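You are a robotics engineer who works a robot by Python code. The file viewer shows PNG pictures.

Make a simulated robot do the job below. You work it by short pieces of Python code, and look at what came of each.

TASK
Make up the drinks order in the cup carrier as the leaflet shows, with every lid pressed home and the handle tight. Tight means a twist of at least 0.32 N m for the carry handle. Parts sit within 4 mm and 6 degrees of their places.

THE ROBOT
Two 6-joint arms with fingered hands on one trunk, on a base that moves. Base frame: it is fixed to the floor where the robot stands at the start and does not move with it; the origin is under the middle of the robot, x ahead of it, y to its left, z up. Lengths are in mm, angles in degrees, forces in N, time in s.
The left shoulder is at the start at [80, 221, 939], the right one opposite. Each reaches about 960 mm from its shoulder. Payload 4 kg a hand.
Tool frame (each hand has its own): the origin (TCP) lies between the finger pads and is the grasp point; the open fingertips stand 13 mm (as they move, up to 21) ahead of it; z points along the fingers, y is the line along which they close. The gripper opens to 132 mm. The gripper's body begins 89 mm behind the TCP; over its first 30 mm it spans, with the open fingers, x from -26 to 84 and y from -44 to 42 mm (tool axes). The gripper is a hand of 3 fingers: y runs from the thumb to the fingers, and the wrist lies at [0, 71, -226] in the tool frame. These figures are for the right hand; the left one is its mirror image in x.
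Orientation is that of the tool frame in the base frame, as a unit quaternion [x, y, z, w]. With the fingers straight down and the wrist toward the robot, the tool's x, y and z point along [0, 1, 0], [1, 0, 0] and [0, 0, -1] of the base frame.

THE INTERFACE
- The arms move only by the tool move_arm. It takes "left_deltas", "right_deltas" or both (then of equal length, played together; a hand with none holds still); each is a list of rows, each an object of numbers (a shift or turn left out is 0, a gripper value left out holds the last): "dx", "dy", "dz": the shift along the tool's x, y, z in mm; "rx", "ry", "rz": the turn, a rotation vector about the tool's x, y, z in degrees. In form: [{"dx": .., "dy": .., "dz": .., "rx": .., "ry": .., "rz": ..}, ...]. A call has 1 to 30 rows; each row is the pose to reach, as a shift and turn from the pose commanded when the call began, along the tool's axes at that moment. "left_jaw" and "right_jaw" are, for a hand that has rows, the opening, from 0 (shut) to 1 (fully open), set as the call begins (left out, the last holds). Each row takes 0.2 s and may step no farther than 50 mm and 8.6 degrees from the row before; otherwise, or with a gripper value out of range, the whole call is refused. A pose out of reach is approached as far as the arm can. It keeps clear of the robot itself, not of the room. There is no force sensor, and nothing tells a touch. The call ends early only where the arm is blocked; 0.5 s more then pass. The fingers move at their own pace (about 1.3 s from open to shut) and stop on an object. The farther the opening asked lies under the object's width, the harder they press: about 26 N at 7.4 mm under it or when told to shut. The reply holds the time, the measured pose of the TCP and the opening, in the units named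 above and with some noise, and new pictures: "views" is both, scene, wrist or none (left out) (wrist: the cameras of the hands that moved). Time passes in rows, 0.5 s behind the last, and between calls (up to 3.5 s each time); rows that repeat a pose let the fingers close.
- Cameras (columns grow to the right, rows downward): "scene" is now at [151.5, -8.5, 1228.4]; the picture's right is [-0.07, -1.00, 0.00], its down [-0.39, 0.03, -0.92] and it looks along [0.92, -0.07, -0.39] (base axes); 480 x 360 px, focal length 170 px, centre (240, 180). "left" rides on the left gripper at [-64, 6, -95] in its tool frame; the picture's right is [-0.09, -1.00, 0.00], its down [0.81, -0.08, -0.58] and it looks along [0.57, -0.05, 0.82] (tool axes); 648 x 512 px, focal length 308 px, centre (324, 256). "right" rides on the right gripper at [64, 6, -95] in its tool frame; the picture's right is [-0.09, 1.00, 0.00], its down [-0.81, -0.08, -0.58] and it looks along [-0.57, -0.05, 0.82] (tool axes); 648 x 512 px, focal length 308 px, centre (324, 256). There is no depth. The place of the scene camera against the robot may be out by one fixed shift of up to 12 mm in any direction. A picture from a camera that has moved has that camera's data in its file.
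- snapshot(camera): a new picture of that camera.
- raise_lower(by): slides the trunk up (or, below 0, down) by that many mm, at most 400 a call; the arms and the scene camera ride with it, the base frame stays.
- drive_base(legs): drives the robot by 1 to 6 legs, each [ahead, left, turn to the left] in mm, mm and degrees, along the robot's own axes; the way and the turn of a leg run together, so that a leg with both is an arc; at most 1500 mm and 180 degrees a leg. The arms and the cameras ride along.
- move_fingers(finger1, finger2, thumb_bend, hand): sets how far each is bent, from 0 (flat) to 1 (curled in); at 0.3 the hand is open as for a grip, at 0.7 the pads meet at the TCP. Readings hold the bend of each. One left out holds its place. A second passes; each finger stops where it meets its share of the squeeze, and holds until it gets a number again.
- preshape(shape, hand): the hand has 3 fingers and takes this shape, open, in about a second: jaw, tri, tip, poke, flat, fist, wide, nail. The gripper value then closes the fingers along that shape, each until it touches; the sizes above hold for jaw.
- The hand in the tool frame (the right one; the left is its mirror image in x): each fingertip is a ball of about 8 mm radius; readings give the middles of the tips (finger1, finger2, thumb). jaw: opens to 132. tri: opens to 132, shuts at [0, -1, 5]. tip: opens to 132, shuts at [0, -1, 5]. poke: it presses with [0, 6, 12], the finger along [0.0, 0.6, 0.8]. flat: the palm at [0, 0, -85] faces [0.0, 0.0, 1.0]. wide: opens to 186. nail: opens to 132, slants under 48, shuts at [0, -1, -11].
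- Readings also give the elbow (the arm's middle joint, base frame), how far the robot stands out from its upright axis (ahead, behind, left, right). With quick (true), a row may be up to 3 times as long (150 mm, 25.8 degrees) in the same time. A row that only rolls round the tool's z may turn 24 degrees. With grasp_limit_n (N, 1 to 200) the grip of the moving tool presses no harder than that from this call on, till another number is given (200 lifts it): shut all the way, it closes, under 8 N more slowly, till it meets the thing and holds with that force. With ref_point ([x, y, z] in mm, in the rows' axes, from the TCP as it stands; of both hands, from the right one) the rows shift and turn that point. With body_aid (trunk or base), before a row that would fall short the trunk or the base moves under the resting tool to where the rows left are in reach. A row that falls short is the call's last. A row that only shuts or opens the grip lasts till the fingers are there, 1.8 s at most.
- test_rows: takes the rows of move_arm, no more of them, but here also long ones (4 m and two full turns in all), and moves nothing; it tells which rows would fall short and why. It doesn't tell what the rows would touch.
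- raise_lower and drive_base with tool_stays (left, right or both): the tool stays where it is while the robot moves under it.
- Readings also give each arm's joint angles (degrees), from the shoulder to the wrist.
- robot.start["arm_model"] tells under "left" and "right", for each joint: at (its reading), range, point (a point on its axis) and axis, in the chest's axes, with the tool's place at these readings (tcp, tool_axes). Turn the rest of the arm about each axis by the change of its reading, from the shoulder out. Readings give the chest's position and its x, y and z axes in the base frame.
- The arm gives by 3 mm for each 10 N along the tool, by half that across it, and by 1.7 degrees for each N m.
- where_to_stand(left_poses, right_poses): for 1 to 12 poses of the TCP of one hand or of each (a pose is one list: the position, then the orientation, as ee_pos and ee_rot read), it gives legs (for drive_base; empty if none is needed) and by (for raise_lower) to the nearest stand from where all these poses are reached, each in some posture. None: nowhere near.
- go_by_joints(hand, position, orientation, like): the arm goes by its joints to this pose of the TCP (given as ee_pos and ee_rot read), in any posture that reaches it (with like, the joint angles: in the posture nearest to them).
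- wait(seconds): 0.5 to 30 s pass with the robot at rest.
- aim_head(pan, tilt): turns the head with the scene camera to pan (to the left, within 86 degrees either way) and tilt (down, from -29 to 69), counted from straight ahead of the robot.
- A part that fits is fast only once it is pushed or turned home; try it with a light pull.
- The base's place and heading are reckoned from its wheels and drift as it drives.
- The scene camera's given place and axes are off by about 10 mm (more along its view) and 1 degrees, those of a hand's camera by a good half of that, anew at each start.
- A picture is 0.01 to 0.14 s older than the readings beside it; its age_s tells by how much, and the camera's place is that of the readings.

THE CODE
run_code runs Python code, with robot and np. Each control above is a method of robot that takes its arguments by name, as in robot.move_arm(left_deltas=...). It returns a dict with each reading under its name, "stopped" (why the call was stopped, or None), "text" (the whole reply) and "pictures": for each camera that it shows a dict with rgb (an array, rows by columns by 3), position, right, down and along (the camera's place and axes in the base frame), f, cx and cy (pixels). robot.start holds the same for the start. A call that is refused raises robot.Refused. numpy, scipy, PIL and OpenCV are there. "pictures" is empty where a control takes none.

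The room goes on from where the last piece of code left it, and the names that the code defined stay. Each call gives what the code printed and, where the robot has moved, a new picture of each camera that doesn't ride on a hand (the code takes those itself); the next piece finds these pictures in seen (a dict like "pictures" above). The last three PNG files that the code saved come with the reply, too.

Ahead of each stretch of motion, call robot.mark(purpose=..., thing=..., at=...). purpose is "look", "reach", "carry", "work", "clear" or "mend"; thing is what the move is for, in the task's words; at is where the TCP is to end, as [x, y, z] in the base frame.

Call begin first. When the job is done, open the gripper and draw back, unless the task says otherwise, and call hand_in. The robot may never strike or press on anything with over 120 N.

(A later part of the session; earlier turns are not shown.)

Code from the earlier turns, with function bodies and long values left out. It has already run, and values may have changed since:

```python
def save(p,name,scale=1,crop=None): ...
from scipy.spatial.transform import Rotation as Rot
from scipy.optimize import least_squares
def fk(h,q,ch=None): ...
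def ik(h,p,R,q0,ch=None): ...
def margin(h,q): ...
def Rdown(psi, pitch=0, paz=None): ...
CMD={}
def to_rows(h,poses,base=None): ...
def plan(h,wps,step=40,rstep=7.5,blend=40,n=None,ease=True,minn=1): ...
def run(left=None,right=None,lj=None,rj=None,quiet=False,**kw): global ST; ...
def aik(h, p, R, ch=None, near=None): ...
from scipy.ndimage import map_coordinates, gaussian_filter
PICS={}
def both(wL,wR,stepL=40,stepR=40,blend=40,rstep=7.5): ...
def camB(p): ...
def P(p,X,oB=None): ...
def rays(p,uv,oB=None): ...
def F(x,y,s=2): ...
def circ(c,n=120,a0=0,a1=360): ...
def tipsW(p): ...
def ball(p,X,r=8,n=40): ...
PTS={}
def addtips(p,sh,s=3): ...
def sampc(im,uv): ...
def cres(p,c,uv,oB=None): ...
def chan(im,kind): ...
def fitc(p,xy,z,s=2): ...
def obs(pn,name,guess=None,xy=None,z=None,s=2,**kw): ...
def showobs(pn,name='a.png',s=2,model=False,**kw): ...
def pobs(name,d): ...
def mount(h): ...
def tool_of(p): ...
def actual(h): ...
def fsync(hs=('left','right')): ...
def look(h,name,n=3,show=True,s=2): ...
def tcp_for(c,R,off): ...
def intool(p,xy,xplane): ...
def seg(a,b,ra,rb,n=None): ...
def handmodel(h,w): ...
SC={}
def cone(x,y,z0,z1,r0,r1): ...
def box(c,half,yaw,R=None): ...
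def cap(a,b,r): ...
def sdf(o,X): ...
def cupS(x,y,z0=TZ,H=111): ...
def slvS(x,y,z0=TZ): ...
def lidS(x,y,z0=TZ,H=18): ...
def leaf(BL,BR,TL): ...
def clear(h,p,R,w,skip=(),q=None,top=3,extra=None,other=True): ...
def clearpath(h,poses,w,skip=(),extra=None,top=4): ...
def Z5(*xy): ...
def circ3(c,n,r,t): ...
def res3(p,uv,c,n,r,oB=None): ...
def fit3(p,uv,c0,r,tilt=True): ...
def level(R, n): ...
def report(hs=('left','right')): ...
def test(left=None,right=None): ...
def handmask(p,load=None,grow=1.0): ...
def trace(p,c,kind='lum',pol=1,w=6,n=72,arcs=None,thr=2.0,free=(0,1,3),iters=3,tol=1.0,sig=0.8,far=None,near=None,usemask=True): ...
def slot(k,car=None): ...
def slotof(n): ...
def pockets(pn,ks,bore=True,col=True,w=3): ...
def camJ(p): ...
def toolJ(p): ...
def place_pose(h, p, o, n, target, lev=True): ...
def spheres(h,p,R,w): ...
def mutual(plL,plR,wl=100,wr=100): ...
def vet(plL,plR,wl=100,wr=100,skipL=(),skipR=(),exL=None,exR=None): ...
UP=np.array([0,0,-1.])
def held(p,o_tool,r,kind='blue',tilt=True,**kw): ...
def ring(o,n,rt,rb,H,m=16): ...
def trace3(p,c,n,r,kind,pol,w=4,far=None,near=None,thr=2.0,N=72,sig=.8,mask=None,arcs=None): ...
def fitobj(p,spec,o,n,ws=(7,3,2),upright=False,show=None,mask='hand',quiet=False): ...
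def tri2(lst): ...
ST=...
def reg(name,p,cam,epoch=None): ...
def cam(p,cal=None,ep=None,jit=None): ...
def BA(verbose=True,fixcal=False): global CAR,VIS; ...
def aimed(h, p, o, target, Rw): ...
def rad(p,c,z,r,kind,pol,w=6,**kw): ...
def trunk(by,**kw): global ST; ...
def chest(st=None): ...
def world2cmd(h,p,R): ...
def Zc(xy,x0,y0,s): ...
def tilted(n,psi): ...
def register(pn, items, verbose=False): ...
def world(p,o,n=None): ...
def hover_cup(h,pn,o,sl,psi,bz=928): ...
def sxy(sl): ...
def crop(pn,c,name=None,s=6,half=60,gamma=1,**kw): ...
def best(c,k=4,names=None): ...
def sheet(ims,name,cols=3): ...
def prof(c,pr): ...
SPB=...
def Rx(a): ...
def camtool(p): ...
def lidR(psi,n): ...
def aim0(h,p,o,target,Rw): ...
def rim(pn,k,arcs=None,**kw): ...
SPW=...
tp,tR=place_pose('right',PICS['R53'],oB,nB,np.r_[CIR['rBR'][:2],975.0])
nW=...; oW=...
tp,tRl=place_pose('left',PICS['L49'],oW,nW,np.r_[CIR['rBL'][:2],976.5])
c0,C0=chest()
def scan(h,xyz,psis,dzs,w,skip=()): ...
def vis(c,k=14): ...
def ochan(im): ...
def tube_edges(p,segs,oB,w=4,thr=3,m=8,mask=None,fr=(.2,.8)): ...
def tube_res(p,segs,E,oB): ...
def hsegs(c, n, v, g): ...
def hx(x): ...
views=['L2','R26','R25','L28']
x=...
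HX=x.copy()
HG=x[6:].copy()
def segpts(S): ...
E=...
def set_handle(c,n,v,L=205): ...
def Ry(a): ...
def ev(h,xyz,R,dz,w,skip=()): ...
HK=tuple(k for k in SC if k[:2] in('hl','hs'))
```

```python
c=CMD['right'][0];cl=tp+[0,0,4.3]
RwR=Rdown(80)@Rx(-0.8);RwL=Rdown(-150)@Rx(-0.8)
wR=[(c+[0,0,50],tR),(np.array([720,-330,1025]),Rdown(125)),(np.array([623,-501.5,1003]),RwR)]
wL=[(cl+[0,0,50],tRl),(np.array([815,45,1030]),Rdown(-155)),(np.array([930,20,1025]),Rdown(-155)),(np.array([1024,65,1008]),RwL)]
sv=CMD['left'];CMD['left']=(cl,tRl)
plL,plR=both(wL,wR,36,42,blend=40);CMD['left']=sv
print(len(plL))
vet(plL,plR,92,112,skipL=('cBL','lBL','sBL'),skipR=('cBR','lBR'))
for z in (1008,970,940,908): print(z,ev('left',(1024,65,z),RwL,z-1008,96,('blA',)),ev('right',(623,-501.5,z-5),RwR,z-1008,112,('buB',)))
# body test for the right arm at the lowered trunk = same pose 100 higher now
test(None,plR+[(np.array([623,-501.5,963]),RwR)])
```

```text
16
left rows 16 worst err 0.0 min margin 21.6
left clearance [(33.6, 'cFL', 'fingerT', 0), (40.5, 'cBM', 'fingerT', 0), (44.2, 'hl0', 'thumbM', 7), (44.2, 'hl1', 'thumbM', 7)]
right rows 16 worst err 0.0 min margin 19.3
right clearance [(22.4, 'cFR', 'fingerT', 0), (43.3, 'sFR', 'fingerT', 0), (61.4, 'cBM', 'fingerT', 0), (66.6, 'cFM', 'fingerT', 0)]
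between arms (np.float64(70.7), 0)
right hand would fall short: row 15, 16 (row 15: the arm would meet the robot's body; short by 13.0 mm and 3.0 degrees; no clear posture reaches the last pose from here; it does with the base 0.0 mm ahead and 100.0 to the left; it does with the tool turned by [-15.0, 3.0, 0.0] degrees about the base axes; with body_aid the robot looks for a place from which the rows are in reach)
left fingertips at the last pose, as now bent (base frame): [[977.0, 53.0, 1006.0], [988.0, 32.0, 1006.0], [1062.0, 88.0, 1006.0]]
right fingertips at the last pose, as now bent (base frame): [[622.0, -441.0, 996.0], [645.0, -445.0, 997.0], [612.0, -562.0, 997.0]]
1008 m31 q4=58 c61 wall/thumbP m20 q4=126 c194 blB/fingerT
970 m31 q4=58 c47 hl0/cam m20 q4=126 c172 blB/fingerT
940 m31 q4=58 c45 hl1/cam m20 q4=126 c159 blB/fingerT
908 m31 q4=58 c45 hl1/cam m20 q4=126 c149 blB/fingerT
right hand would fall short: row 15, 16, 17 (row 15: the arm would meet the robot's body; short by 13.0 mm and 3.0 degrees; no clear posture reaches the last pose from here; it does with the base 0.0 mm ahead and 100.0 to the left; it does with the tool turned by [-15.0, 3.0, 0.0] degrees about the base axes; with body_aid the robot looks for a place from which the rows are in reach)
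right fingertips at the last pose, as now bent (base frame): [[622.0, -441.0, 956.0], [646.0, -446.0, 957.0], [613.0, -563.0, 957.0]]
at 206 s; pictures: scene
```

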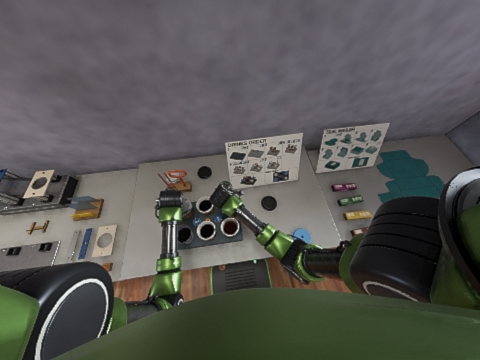

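```python
def test1(h,pl):
    t=robot.test_rows(**{h+'_deltas':to_rows(h,pl)})['text']
    import re
    m=re.search(r'fall short: (.*?)(; short by|\n)',t);return 'ok' if not m else m.group(1)[:90]
for ps in (50,60,68):
    for z in (1003,963,905):
        Rw=Rdown(ps)@Rx(-0.8)
        w_=[(c+[0,0,50],tR),(np.array([720,-330,1025]),Rdown(115)),(np.array([650,-480,max(z,980)]),Rdown(ps+10)),(np.array([623,-501.5,z]),Rw)]
        pl=plan('right',w_,step=45,blend=40);print(ps,z,len(pl),test1('right',pl),ev('right',(623,-501.5,z),Rw,0,112,('buB',)))
```

```text
50 1003 20 row 19, 20 (row 19: the arm would meet the robot's body m5 q4=123 c186 blB/fingerT
50 963 20 row 19, 20 (row 19: the arm would meet the robot's body m11 q4=116 c162 blB/fingerT
50 905 20 row 19, 20 (row 19: the arm would meet the robot's body m18 q4=105 c139 blB/fingerT
60 1003 19 row 18, 19 (row 18: the arm would meet the robot's body m12 q4=124 c186 blB/fingerT
60 963 19 row 18, 19 (row 18: the arm would meet the robot's body m17 q4=117 c162 blB/fingerT
60 905 19 row 18, 19 (row 18: the arm would meet the robot's body m24 q4=106 c140 blB/fingerT
68 1003 18 row 17, 18 (row 17: the arm would meet the robot's body m17 q4=125 c188 blB/fingerT
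68 963 18 row 17, 18 (row 17: the arm would meet the robot's body m22 q4=118 c165 blB/fingerT
68 905 18 row 17, 18 (row 17: the arm would meet the robot's body m29 q4=107 c143 blB/fingerT
at 206 s; pictures: scene
```

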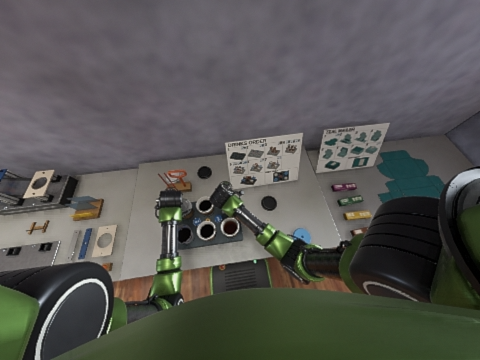

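```python
for ps in (40,60,80,100,120,140):
    out=[]
    for z in (963,905,863):
        Rw=Rdown(ps)@Rx(-0.8);P_=np.array([623,-501.5,z])
        w_=[(c+[0,0,50],tR),(np.array([730,-330,1000]),Rdown(125)),(np.array([720,-480,z]),Rdown((ps+100)/2)),(P_,Rw)]
        pl=plan('right',w_,step=45,blend=40);q=aik('right',P_,Rw)
        el=C0.T@(fk('right',q)[2][2]-c0);out.append('%s/%d el%s'%(test1('right',pl)[:14],len(pl),np.round(el)))
    print(ps,out)
```

```text
40 ['ok/21 el[ -32. -164. -356.]', 'ok/21 el[ -24. -168. -359.]', 'ok/21 el[ -12. -174. -363.]']
60 ['row 18, 19 (ro/19 el[ -54. -160. -348.]', 'row 18, 19 (ro/19 el[ -44. -164. -352.]', 'ok/19 el[ -32. -170. -357.]']
80 ['row 16, 17 (ro/17 el[ -74. -152. -338.]', 'row 16, 17 (ro/17 el[ -63. -157. -344.]', 'row 16, 17 (ro/17 el[ -51. -162. -349.]']
100 ['row 14, 15 (ro/15 el[ -90. -136. -327.]', 'row 15, 16 (ro/16 el[ -78. -142. -334.]', 'row 15, 16 (ro/16 el[ -65. -149. -341.]']
120 ['row 13, 14, 15/15 el[ -93. -110. -317.]', 'row 14, 15, 16/16 el[ -80. -117. -326.]', 'row 15, 16 (ro/16 el[ -68. -126. -334.]']
140 ['row 13, 14, 15/16 el[ -77.  -77. -312.]', 'row 14, 15, 16/16 el[ -66.  -87. -322.]', 'row 15, 16, 17/17 el[ -55.  -98. -331.]']
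at 206 s; pictures: scene
```

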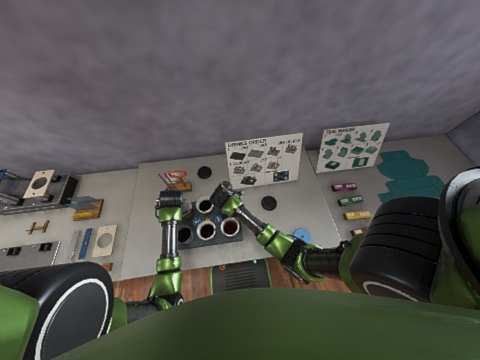

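```python
RwR=Rdown(44)@Rx(-0.8)
robot.mark(purpose='clear',thing='white lid',at=[float(x) for x in cl])
run([(tp+[0,0,z],tRl) for z in (9,6,4.3)],None)
run([CMD['left']],None,lj=0.72)
p=look('left','L52');o_,n_=fitobj(p,SPW,oW,nW,ws=(6,3,2))
wR=[(c+[0,0,50],tR),(np.array([735,-330,1010]),Rdown(120)),(np.array([705,-480,930]),Rdown(68)),(np.array([622.5,-502,893]),RwR)]
plL,plR=both(wL,wR,36,45,blend=40);print(len(plL))
if vet(plL,plR,96,105,skipL=('cBL','lBL','sBL'),skipR=('cBR','lBR')):
    robot.mark(purpose='reach',thing='blue lid',at=[623.,-503.,863.])
    run(plL,plR,rj=0.82)
    p=look('right','R59');t,R=p['tool']
    ob,nb=fitobj(p,SPB,R.T@(np.array([623,-503,864.3])-t),R.T@UP,upright=True,ws=(10,5,3,2),show='r.png')
    p=look('left','L53');t,R=p['tool']
```

```text
left cmd [746.66 126.46 979.28] d cam [-3.42 -1.15  1.18] d rd [-3.26 -0.86  2.92] rot d [-0.15 -0.27  0.  ] [-0.01 -0.36  0.06] w 73.0 q [  -1.3  -14.7  111.3  -19.7  -62.  -148.8]
left cmd [746.66 126.46 979.28] d cam [-4.4  -0.83  0.09] d rd [-3.96 -0.36  2.22] rot d [-0.11 -0.18  0.07] [-0.01 -0.36  0.06] w 93.1 q [  -1.3  -14.8  111.2  -19.8  -61.8 -148.7]
L52 centre [745.36 126.91 981.57] tilt [ 0.3  -0.12] in tool [ 0.71 -3.25 -2.24] [  -0.26    0.87 -100.  ] pts [14, 22, 25] med 0.08
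21
left rows 21 worst err 0.0 min margin 21.5
left clearance [(31.0, 'cFL', 'fingerT', 0), (39.7, 'cBM', 'fingerT', 0), (43.2, 'hl0', 'thumbM', 9), (43.2, 'hl1', 'thumbM', 9)]
right rows 21 worst err 0.0 min margin 16.2
right clearance [(21.0, 'buB', 'thumbT', 20), (25.7, 'cFR', 'fingerT', 0), (46.0, 'sFR', 'fingerT', 0), (60.4, 'cBM', 'fingerT', 0)]
between arms (np.float64(70.8), 0)
left cmd [1024.   65. 1008.] d cam [-4.57 -1.67  2.78] d rd [-4.3 -1.   3. ] rot d [-0.31 -0.11 -0.12] [-0.18 -0.09 -0.16] w 93.1 q [ -10.4   28.4   62.9  -22.7  -58.5 -142. ]
right cmd [ 622.5 -502.   893. ] d cam [ 0.64 -1.95 -1.36] d rd [-0.1 -1.1 -2.8] rot d [-0.25 -0.14 -0.21] [-0.25 -0.18 -0.16] w 108.8 q [ 27.5 -24.1 102.8 -34.6 -97.4 -61.3]
R59 centre [ 623.   -500.05  865.61] tilt [-0. -0.] in tool [ 3.04  2.27 26.05] [ -0.48   1.26 -99.99] pts [22, 0, 16] med 0.08
at 214 s; pictures: scene, r.png, l.png
```

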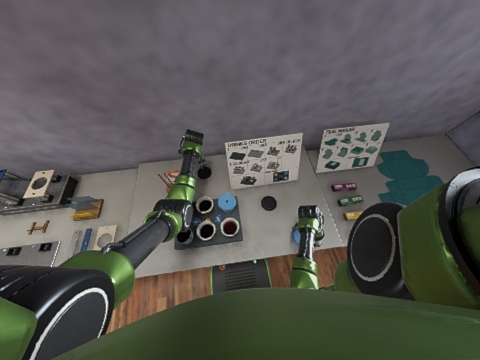

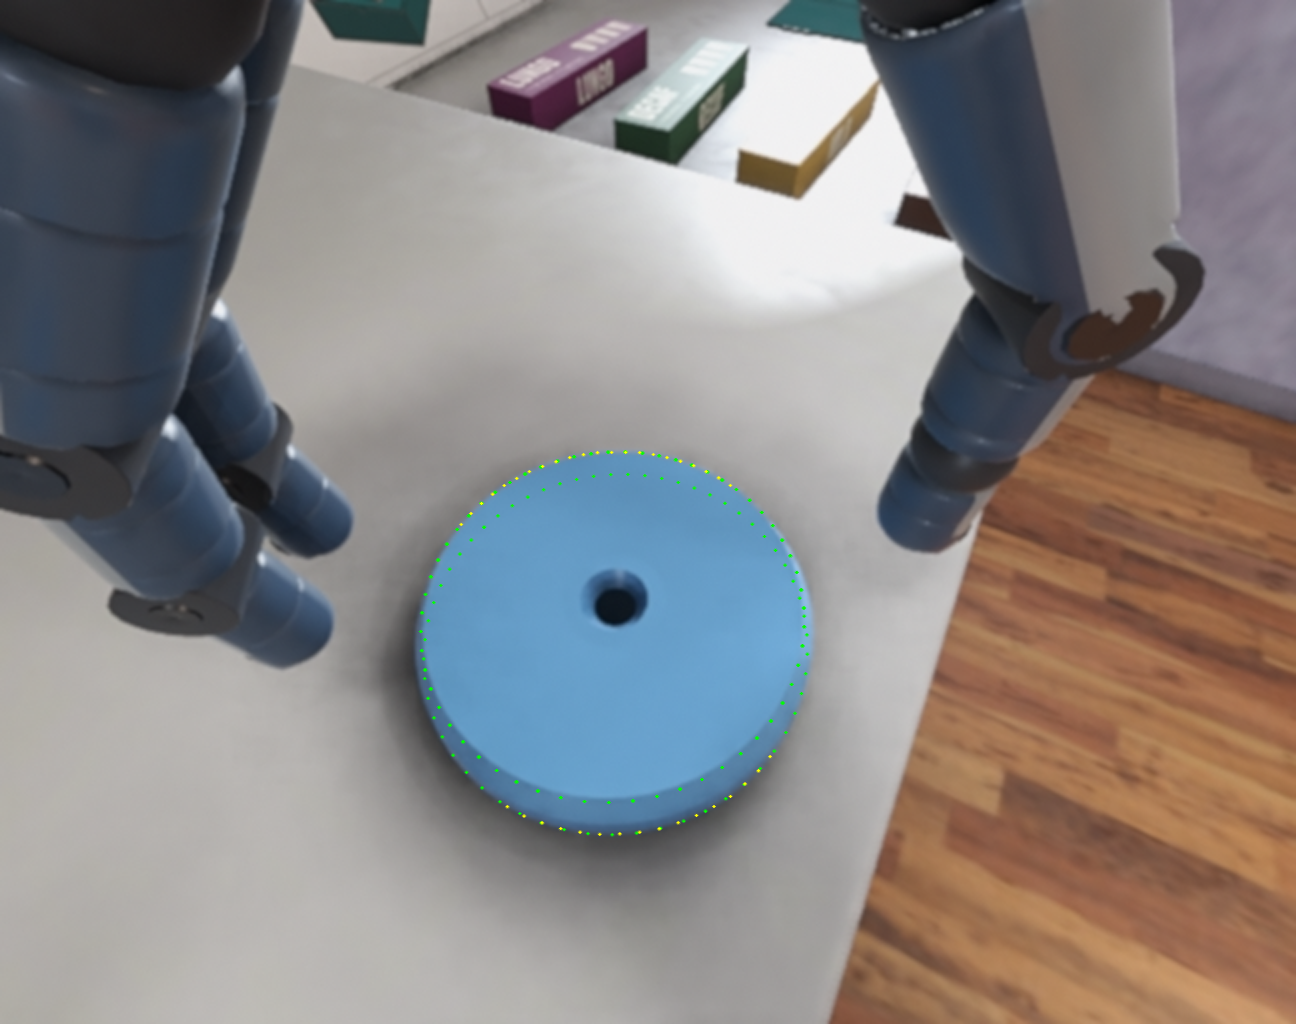

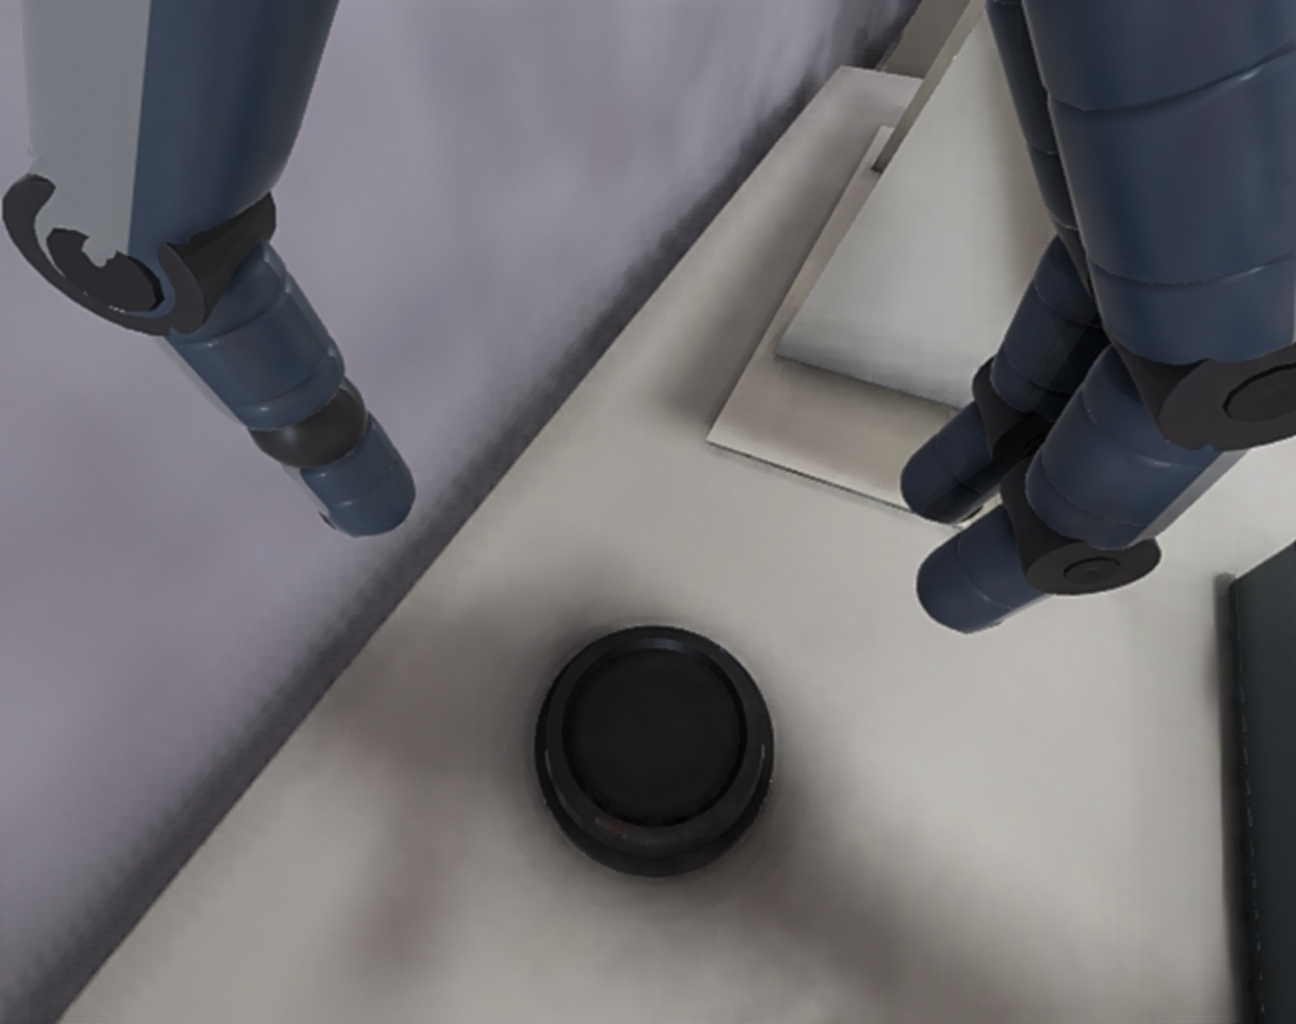

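```python
SPB3=[SPB[0],(0,42.6,dict(kind='lum',pol=0,near=55,thr=.4)),SPB[2]]
p=PICS['R59'];t,R=p['tool']
ob,nb=fitobj(p,SPB3,ob+[0,0,1],nb,upright=True,ws=(3,2,2),show='r.png')
lc=t+R@ob
nT=np.array([0,np.sin(np.radians(1.0)),-np.cos(np.radians(1.0))])
gp,gRc=aim0('right',p,np.array([0,0.3,-2.4]),lc,lidR(44,nT))
print(gp,lc)
pl=[(gp+[0,0,z],gRc) for z in (20,9,2.5,0)]
print(test1('right',pl))
if abs(lc[2]-864.6)<1.3:
    run(None,pl)
    p=look('right','R60');ob,nb=fitobj(p,SPB3,np.array([0,0,-1]),nT,upright=True,ws=(6,3,2),show='r.png')
    print(ST['right_fingertips'])
```

```text
R59 centre [ 623.54 -500.68  864.69] tilt [ 0. -0.] in tool [ 2.22  2.21 26.97] [ -0.48   1.26 -99.99] pts [22, 22, 6] med 0.09
[ 622.71 -498.91  863.65] [ 623.54 -500.68  864.69]
ok
right cmd [ 622.71 -498.91  863.65] d cam [ 1.26 -3.71  0.32] d rd [ 0.59 -2.29 -1.85] rot d [-0.28  0.09  0.03] [-0.15  0.12 -0.01] w 108.8 q [ 27.  -22.5  96.8 -34.1 -94.  -59. ]
R60 centre [ 623.91 -502.01  864.59] tilt [-0. -0.] in tool [ 0.47  0.39 -0.62] [  0.24   1.43 -99.99] pts [22, 22, 1] med 0.08
[[12.1, 61.9, 5.7], [-11.6, 61.8, 4.2], [-0.4, -62.4, 4.2]]
at 215 s; pictures: scene, r.png
```

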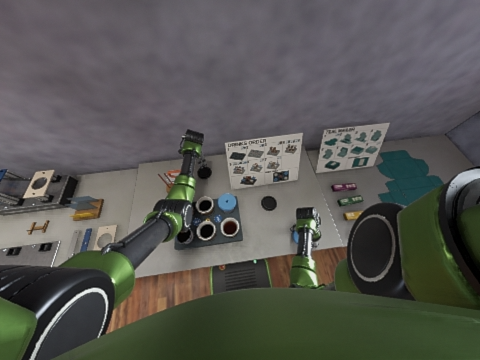

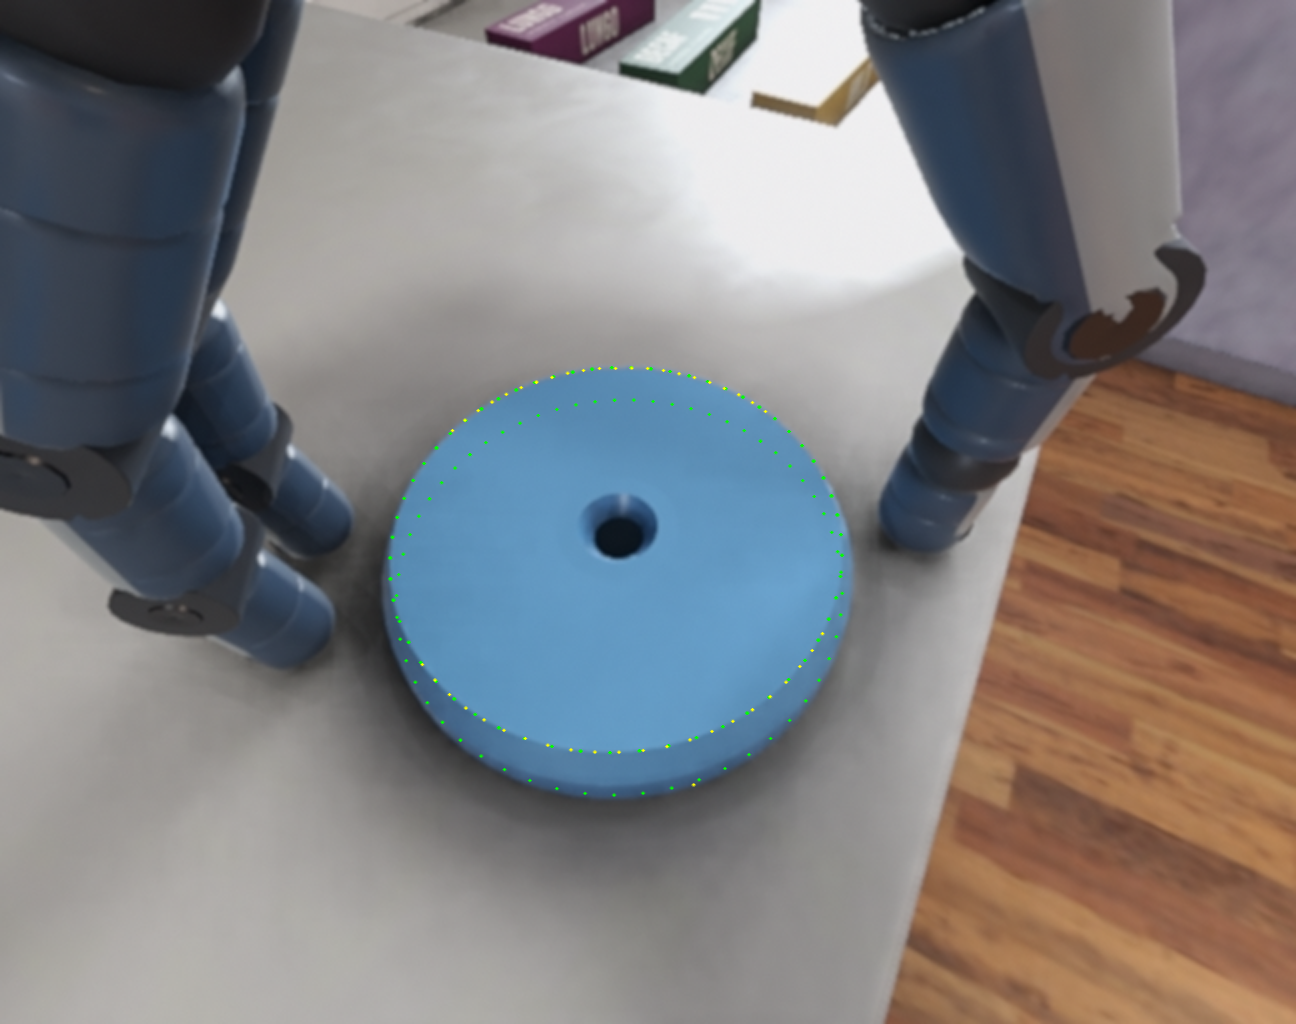

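```python
q=(gp+[0,0,-0.9],gRc)
run(None,[q,q],rj=0,grasp_limit_n=10)
p=look('right','R61');oB0,nB0=fitobj(p,SPB3,ob,nT,upright=True,ws=(6,3,2))
print(ST['right_fingertips'],ST['time'])
if ST['right_grip_width']<87:
    robot.mark(purpose='carry',thing='blue lid',at=[614.,107.,976.])
    run(None,[(gp+[0,0,z],gRc) for z in (2,8,16,24)])
    p=look('right','R62');oB,nB=fitobj(p,SPB3,oB0,nB0,upright=True,ws=(6,3,2),show='r.png');print(ST['right_fingertips'])
    a=PICS['R61']['rgb'][::-1,::-1][170:410,180:440].astype(float);b=PICS['R62']['rgb'][::-1,::-1][170:410,180:440].astype(float)
    im=np.stack([a[...,2]-a[...,0],b[...,2]-b[...,0],b[...,2]-b[...,0]],2);save(np.clip(im*2,0,255).astype(np.uint8),'a.png',3)
```

```text
right cmd [ 622.71 -498.91  862.75] d cam [ 0.54 -2.35  1.34] d rd [ 0.29 -2.79 -0.65] rot d [-0.46  0.13 -0.02] [-0.51  0.15 -0.01] w 91.2 q [ 26.9 -22.5  96.8 -34.3 -94.2 -58.9]
R61 centre [ 622.43 -500.97  864.54] tilt [-0. -0.] in tool [ 0.77 -0.39 -0.46] [  0.07   1.16 -99.99] pts [22, 22, 3] med 0.13
[[11.6, 53.8, 4.9], [-12.1, 51.6, 5.5], [-0.2, -56.0, 4.0]] 215.7
at 216 s; pictures: scene, r.png
```

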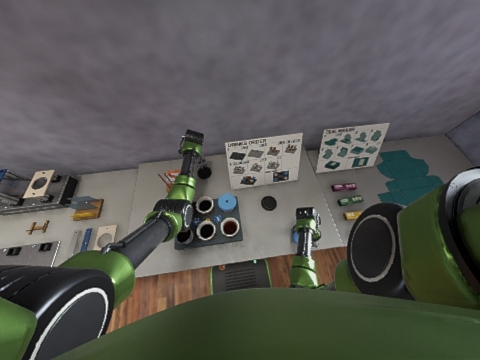

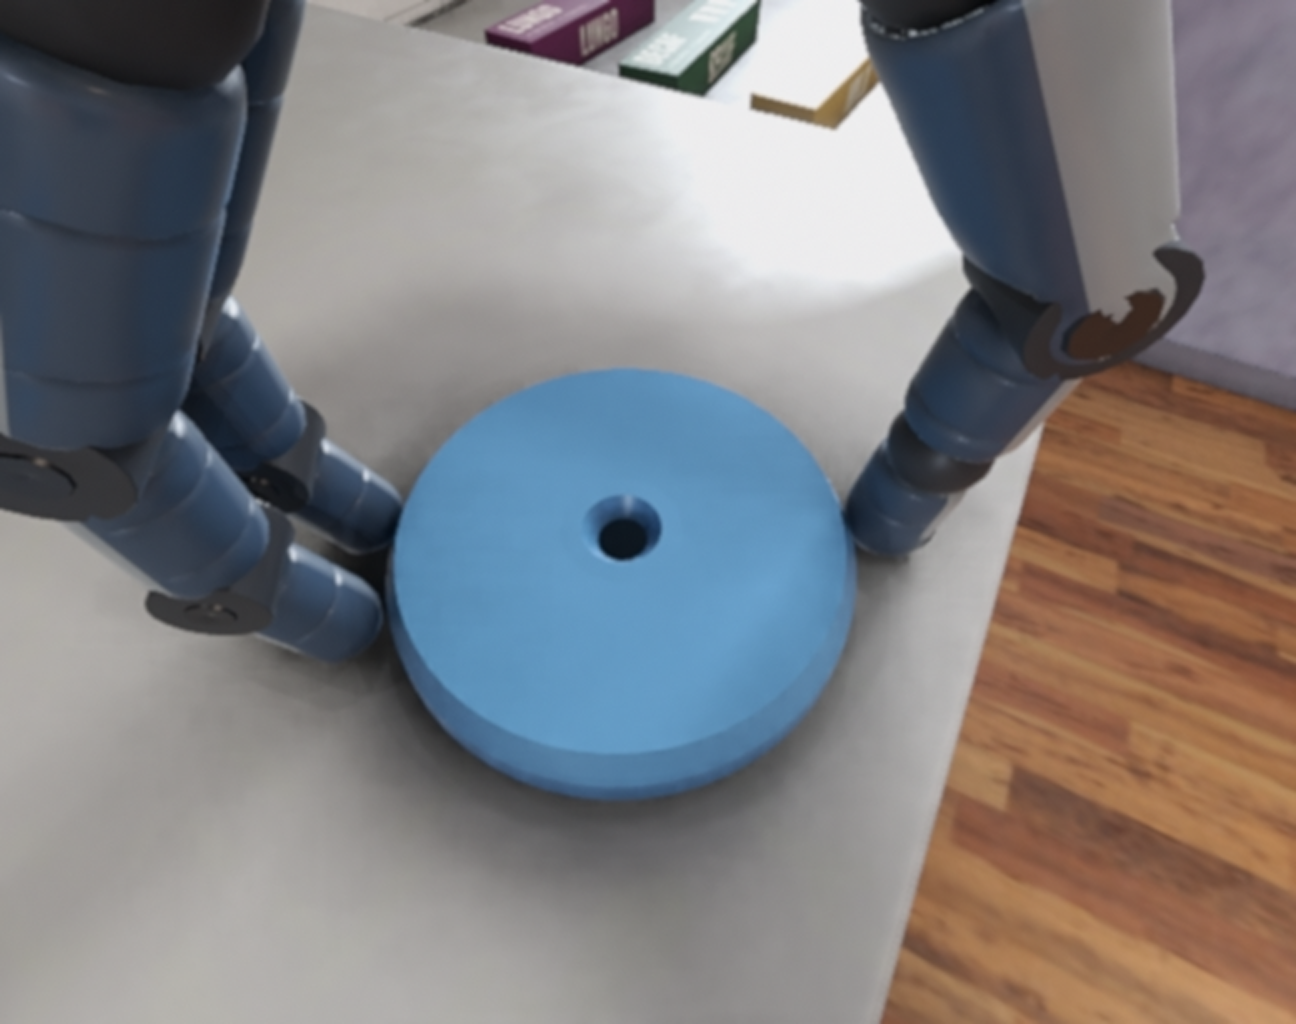

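```python
r=robot.snapshot(camera='right');print(r['text'][:900])
p=look('right','R61')
```

```text
taken
at 216 s; pictures: r.png
```

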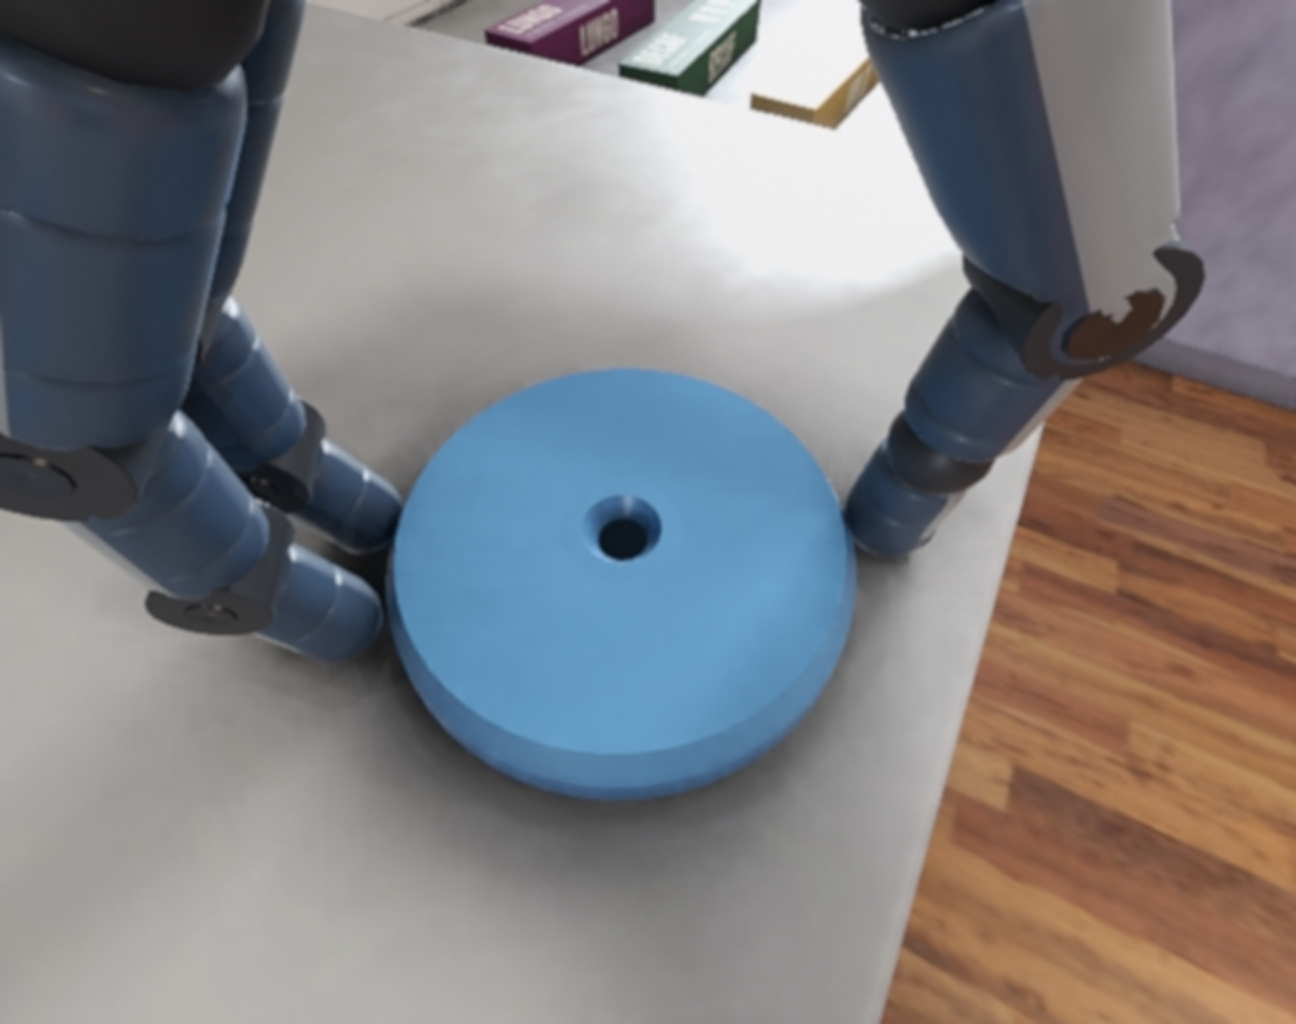

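```python
run(None,[q,q],rj=0,grasp_limit_n=10)
p=look('right','R61');oB0,nB0=fitobj(p,SPB3,ob,nT,upright=True,ws=(6,3,2))
print(ST['right_fingertips'],ST['time'])
if ST['right_grip_width']<87:
    robot.mark(purpose='carry',thing='blue lid',at=[614.,107.,976.])
    run(None,[(gp+[0,0,z],gRc) for z in (2,8,16,24)])
    p=look('right','R62');oB,nB=fitobj(p,SPB3,oB0,nB0,upright=True,ws=(6,3,2),show='r.png');print(ST['right_fingertips'])
    a=PICS['R61']['rgb'][::-1,::-1][170:410,180:440].astype(float);b=PICS['R62']['rgb'][::-1,::-1][170:410,180:440].astype(float)
    im=np.stack([a[...,2]-a[...,0],b[...,2]-b[...,0],b[...,2]-b[...,0]],2);save(np.clip(im*2,0,255).astype(np.uint8),'a.png',3)
```

```text
right cmd [ 622.71 -498.91  862.75] d cam [ 0.7  -2.3   1.23] d rd [ 0.49 -2.69 -0.55] rot d [-0.27  0.07  0.04] [-0.41  0.1   0.14] w 83.1 q [ 27.1 -22.5  96.9 -34.2 -94.  -59. ]
R61 centre [ 622.63 -500.83  864.14] tilt [-0. -0.] in tool [ 0.81 -0.3  -0.16] [  0.23   1.47 -99.99] pts [22, 20, 2] med 0.08
[[11.5, 49.8, 5.4], [-11.6, 49.5, 5.0], [-0.2, -52.9, 3.3]] 216.8
right cmd [ 622.71 -498.91  887.65] d cam [ 1.26 -1.11 -1.1 ] d rd [ 0.99 -0.69 -1.35] rot d [-0.1  -0.09  0.03] [-0.09 -0.03 -0.01] w 83.7 q [ 27.  -23.9 101.8 -34.1 -97.  -61.1]
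R62 centre [ 623.45 -499.69  885.61] tilt [-0. -0.] in tool [ 0.6  -0.17  0.94] [  0.25   1.88 -99.98] pts [22, 21, 0] med 0.16
[[11.5, 49.8, 5.4], [-11.6, 49.5, 5.0], [-0.2, -52.9, 3.3]]
at 218 s; pictures: scene, r.png, a.png
```

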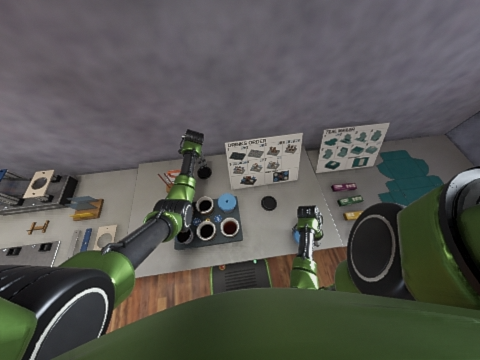

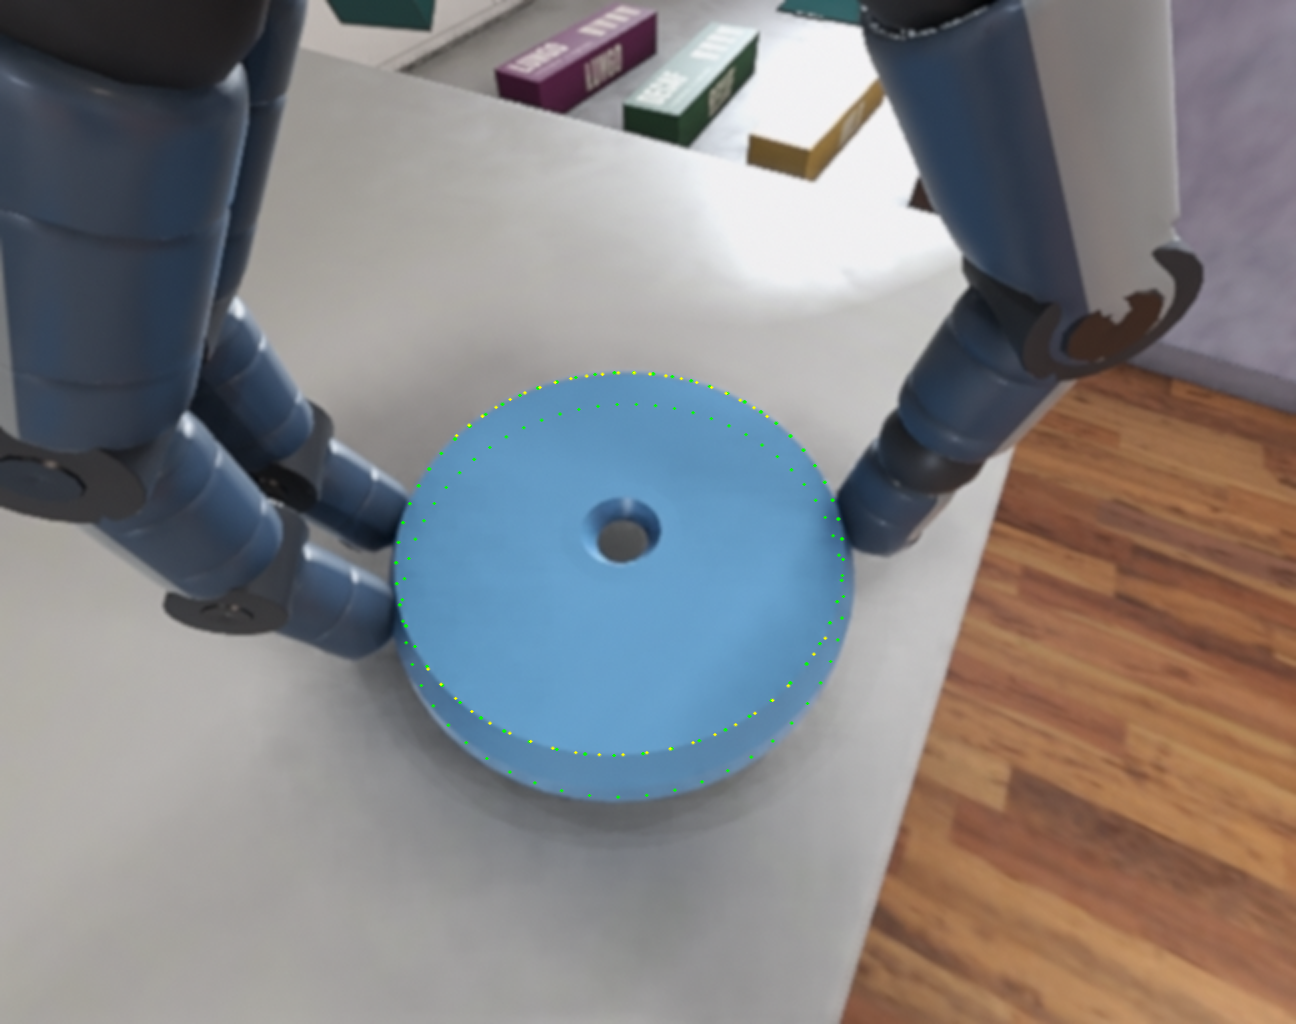

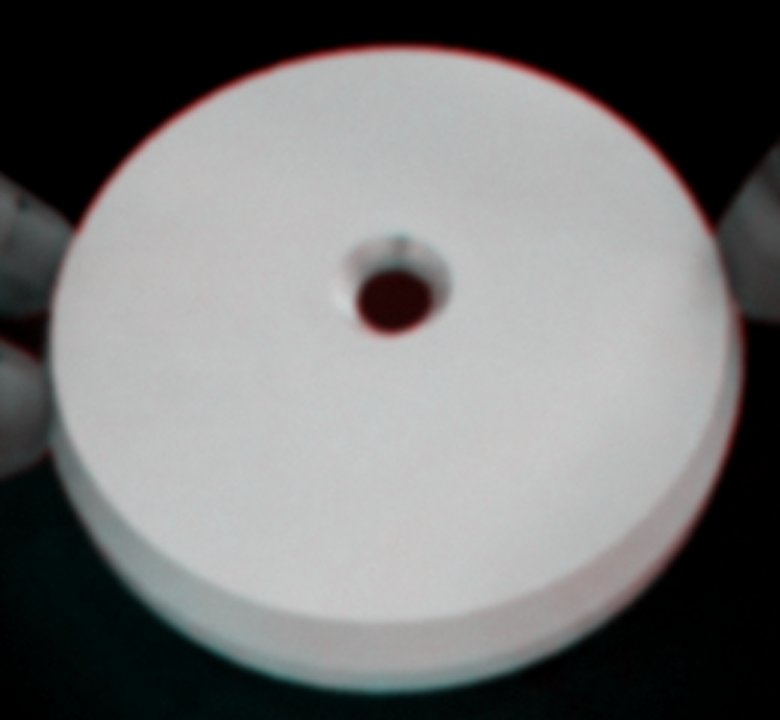

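```python
SC.pop('buB',None)
nB=np.array([0.0,.015,-1]);nB/=np.linalg.norm(nB)
wR=[(np.array([685,-470,890]),lidR(66,nB)),(np.array([690,-340,893]),lidR(112,nB))]
plR=plan('right',wR,step=26,blend=50);print(len(plR))
exR=ring(oB,nB,46,46,14.3)
if vet(None,plR,93,84,exR=exR):
    run(None,plR)
    p=look('right','R63');o_,n_=fitobj(p,SPB3,oB,nB,upright=True,ws=(6,3,2),show='r.png');print(ST['right_fingertips'])
    a=PICS['R62']['rgb'][::-1,::-1][170:410,180:440].astype(float);b=PICS['R63']['rgb'][::-1,::-1][170:410,180:440].astype(float)
    im=np.stack([a[...,2]-a[...,0],b[...,2]-b[...,0],b[...,2]-b[...,0]],2);save(np.clip(im*2,0,255).astype(np.uint8),'a.png',3)
```

```text
11
right rows 11 worst err 0.0 min margin 17.7
right clearance [(39.0, 'blB', 'load', 10), (98.5, 'carrier', 'fingerM', 10), (111.6, 'sFR', 'fingerP', 10), (114.0, 'colFR', 'fingerM', 10)]
between arms (np.float64(233.2), 10)
right cmd [ 690. -340.  893.] d cam [ 1.03 -0.71 -1.36] d rd [ 1.3 -1.5 -1.5] rot d [-0.19  0.01 -0.3 ] [-0.26 -0.1  -0.32] w 83.6 q [-21.1 -22.2 101.5 -39.  -86.7 -77.1]
R63 centre [ 690.72 -341.16  890.45] tilt [0. 0.] in tool [ 0.46 -0.32  1.19] [  0.15   1.19 -99.99] pts [15, 19, 1] med 0.18
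[[11.5, 49.8, 5.4], [-11.6, 49.5, 5.0], [-0.2, -52.9, 3.3]]
at 221 s; pictures: scene, r.png, a.png
```

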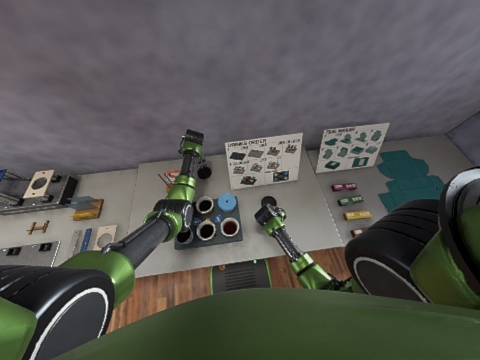

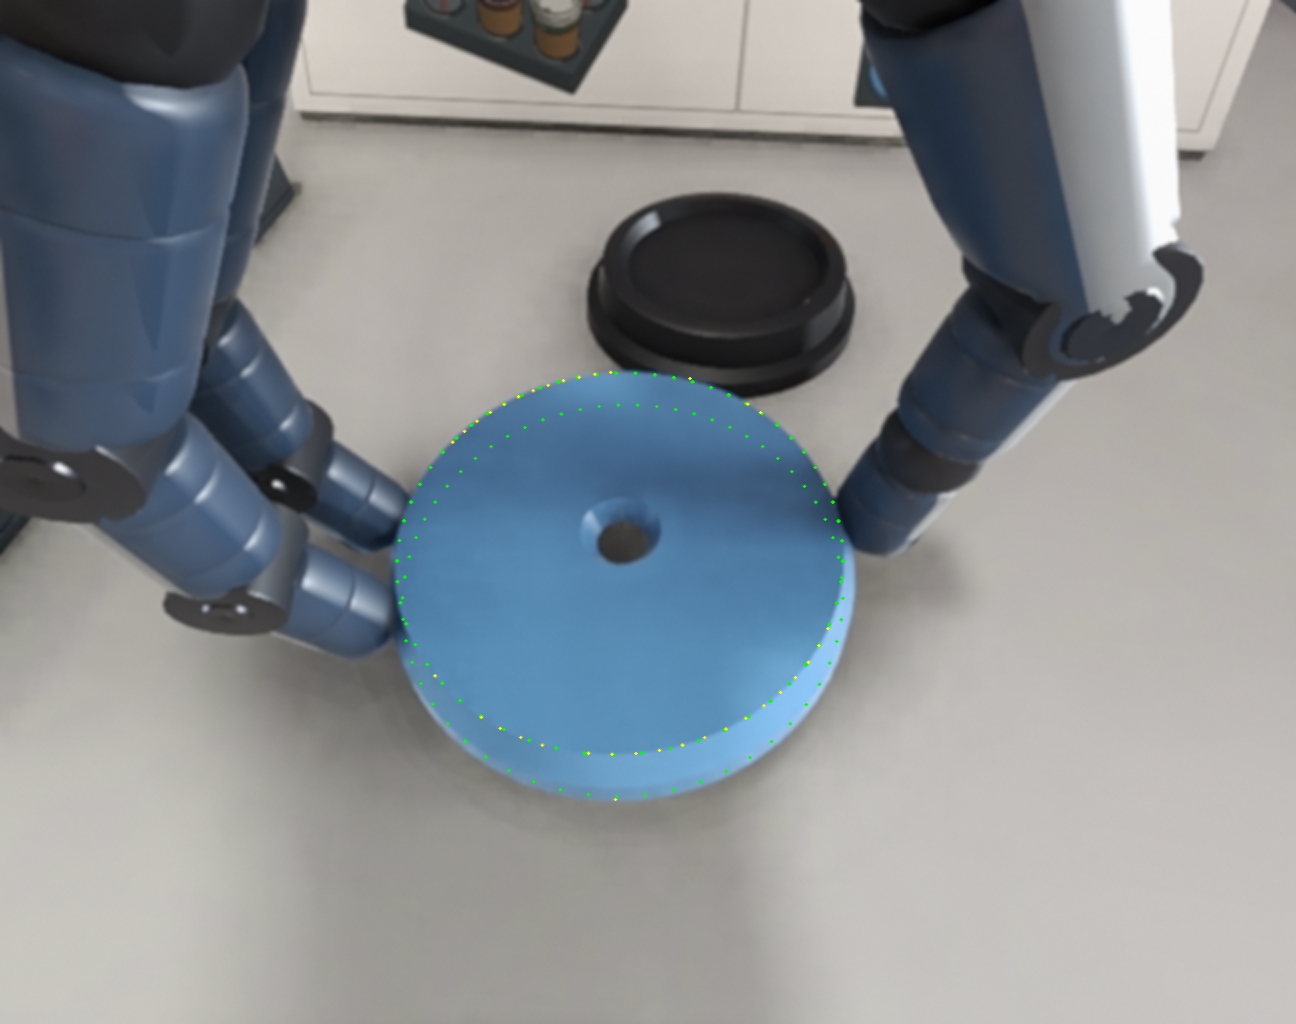

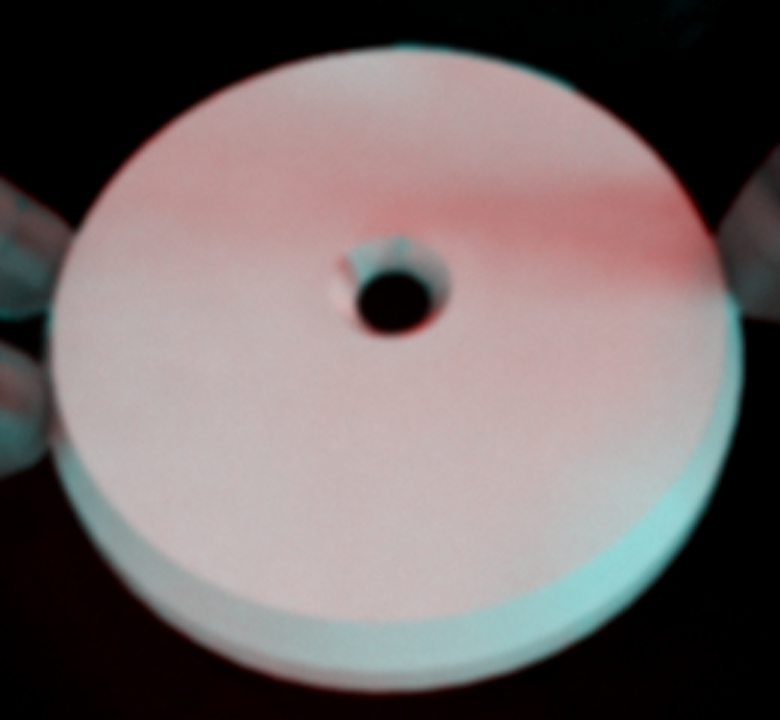

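```python
c=CMD['right'][0]
print(test1('right',[(c+[0,0,z],CMD['right'][1]) for z in (40,80,110)]))
print(ev('right',c,CMD['right'][1],-100,84))
p=PICS['L53'];t,R=p['tool']
SPK=[(0,40.33,dict(kind='lin',pol=-1,far=35,thr=1)),(19.3,47.55,dict(kind='lin',pol=-1,near=75,thr=1))]
ok_,nk_=fitobj(p,SPK,R.T@(np.array([1020,64,869.6])-t),R.T@UP,upright=True,ws=(5,3,2),show='l.png')
```

```text
ok
m15 q4=119 c68 blB/thumbT
L53 centre [1020.35   63.17  869.43] tilt [-0.  0.] in tool [ -0.2   -2.83 141.33] [  0.56   1.49 -99.99] pts [14, 30] med 0.28
at 221 s; pictures: scene, l.png
```

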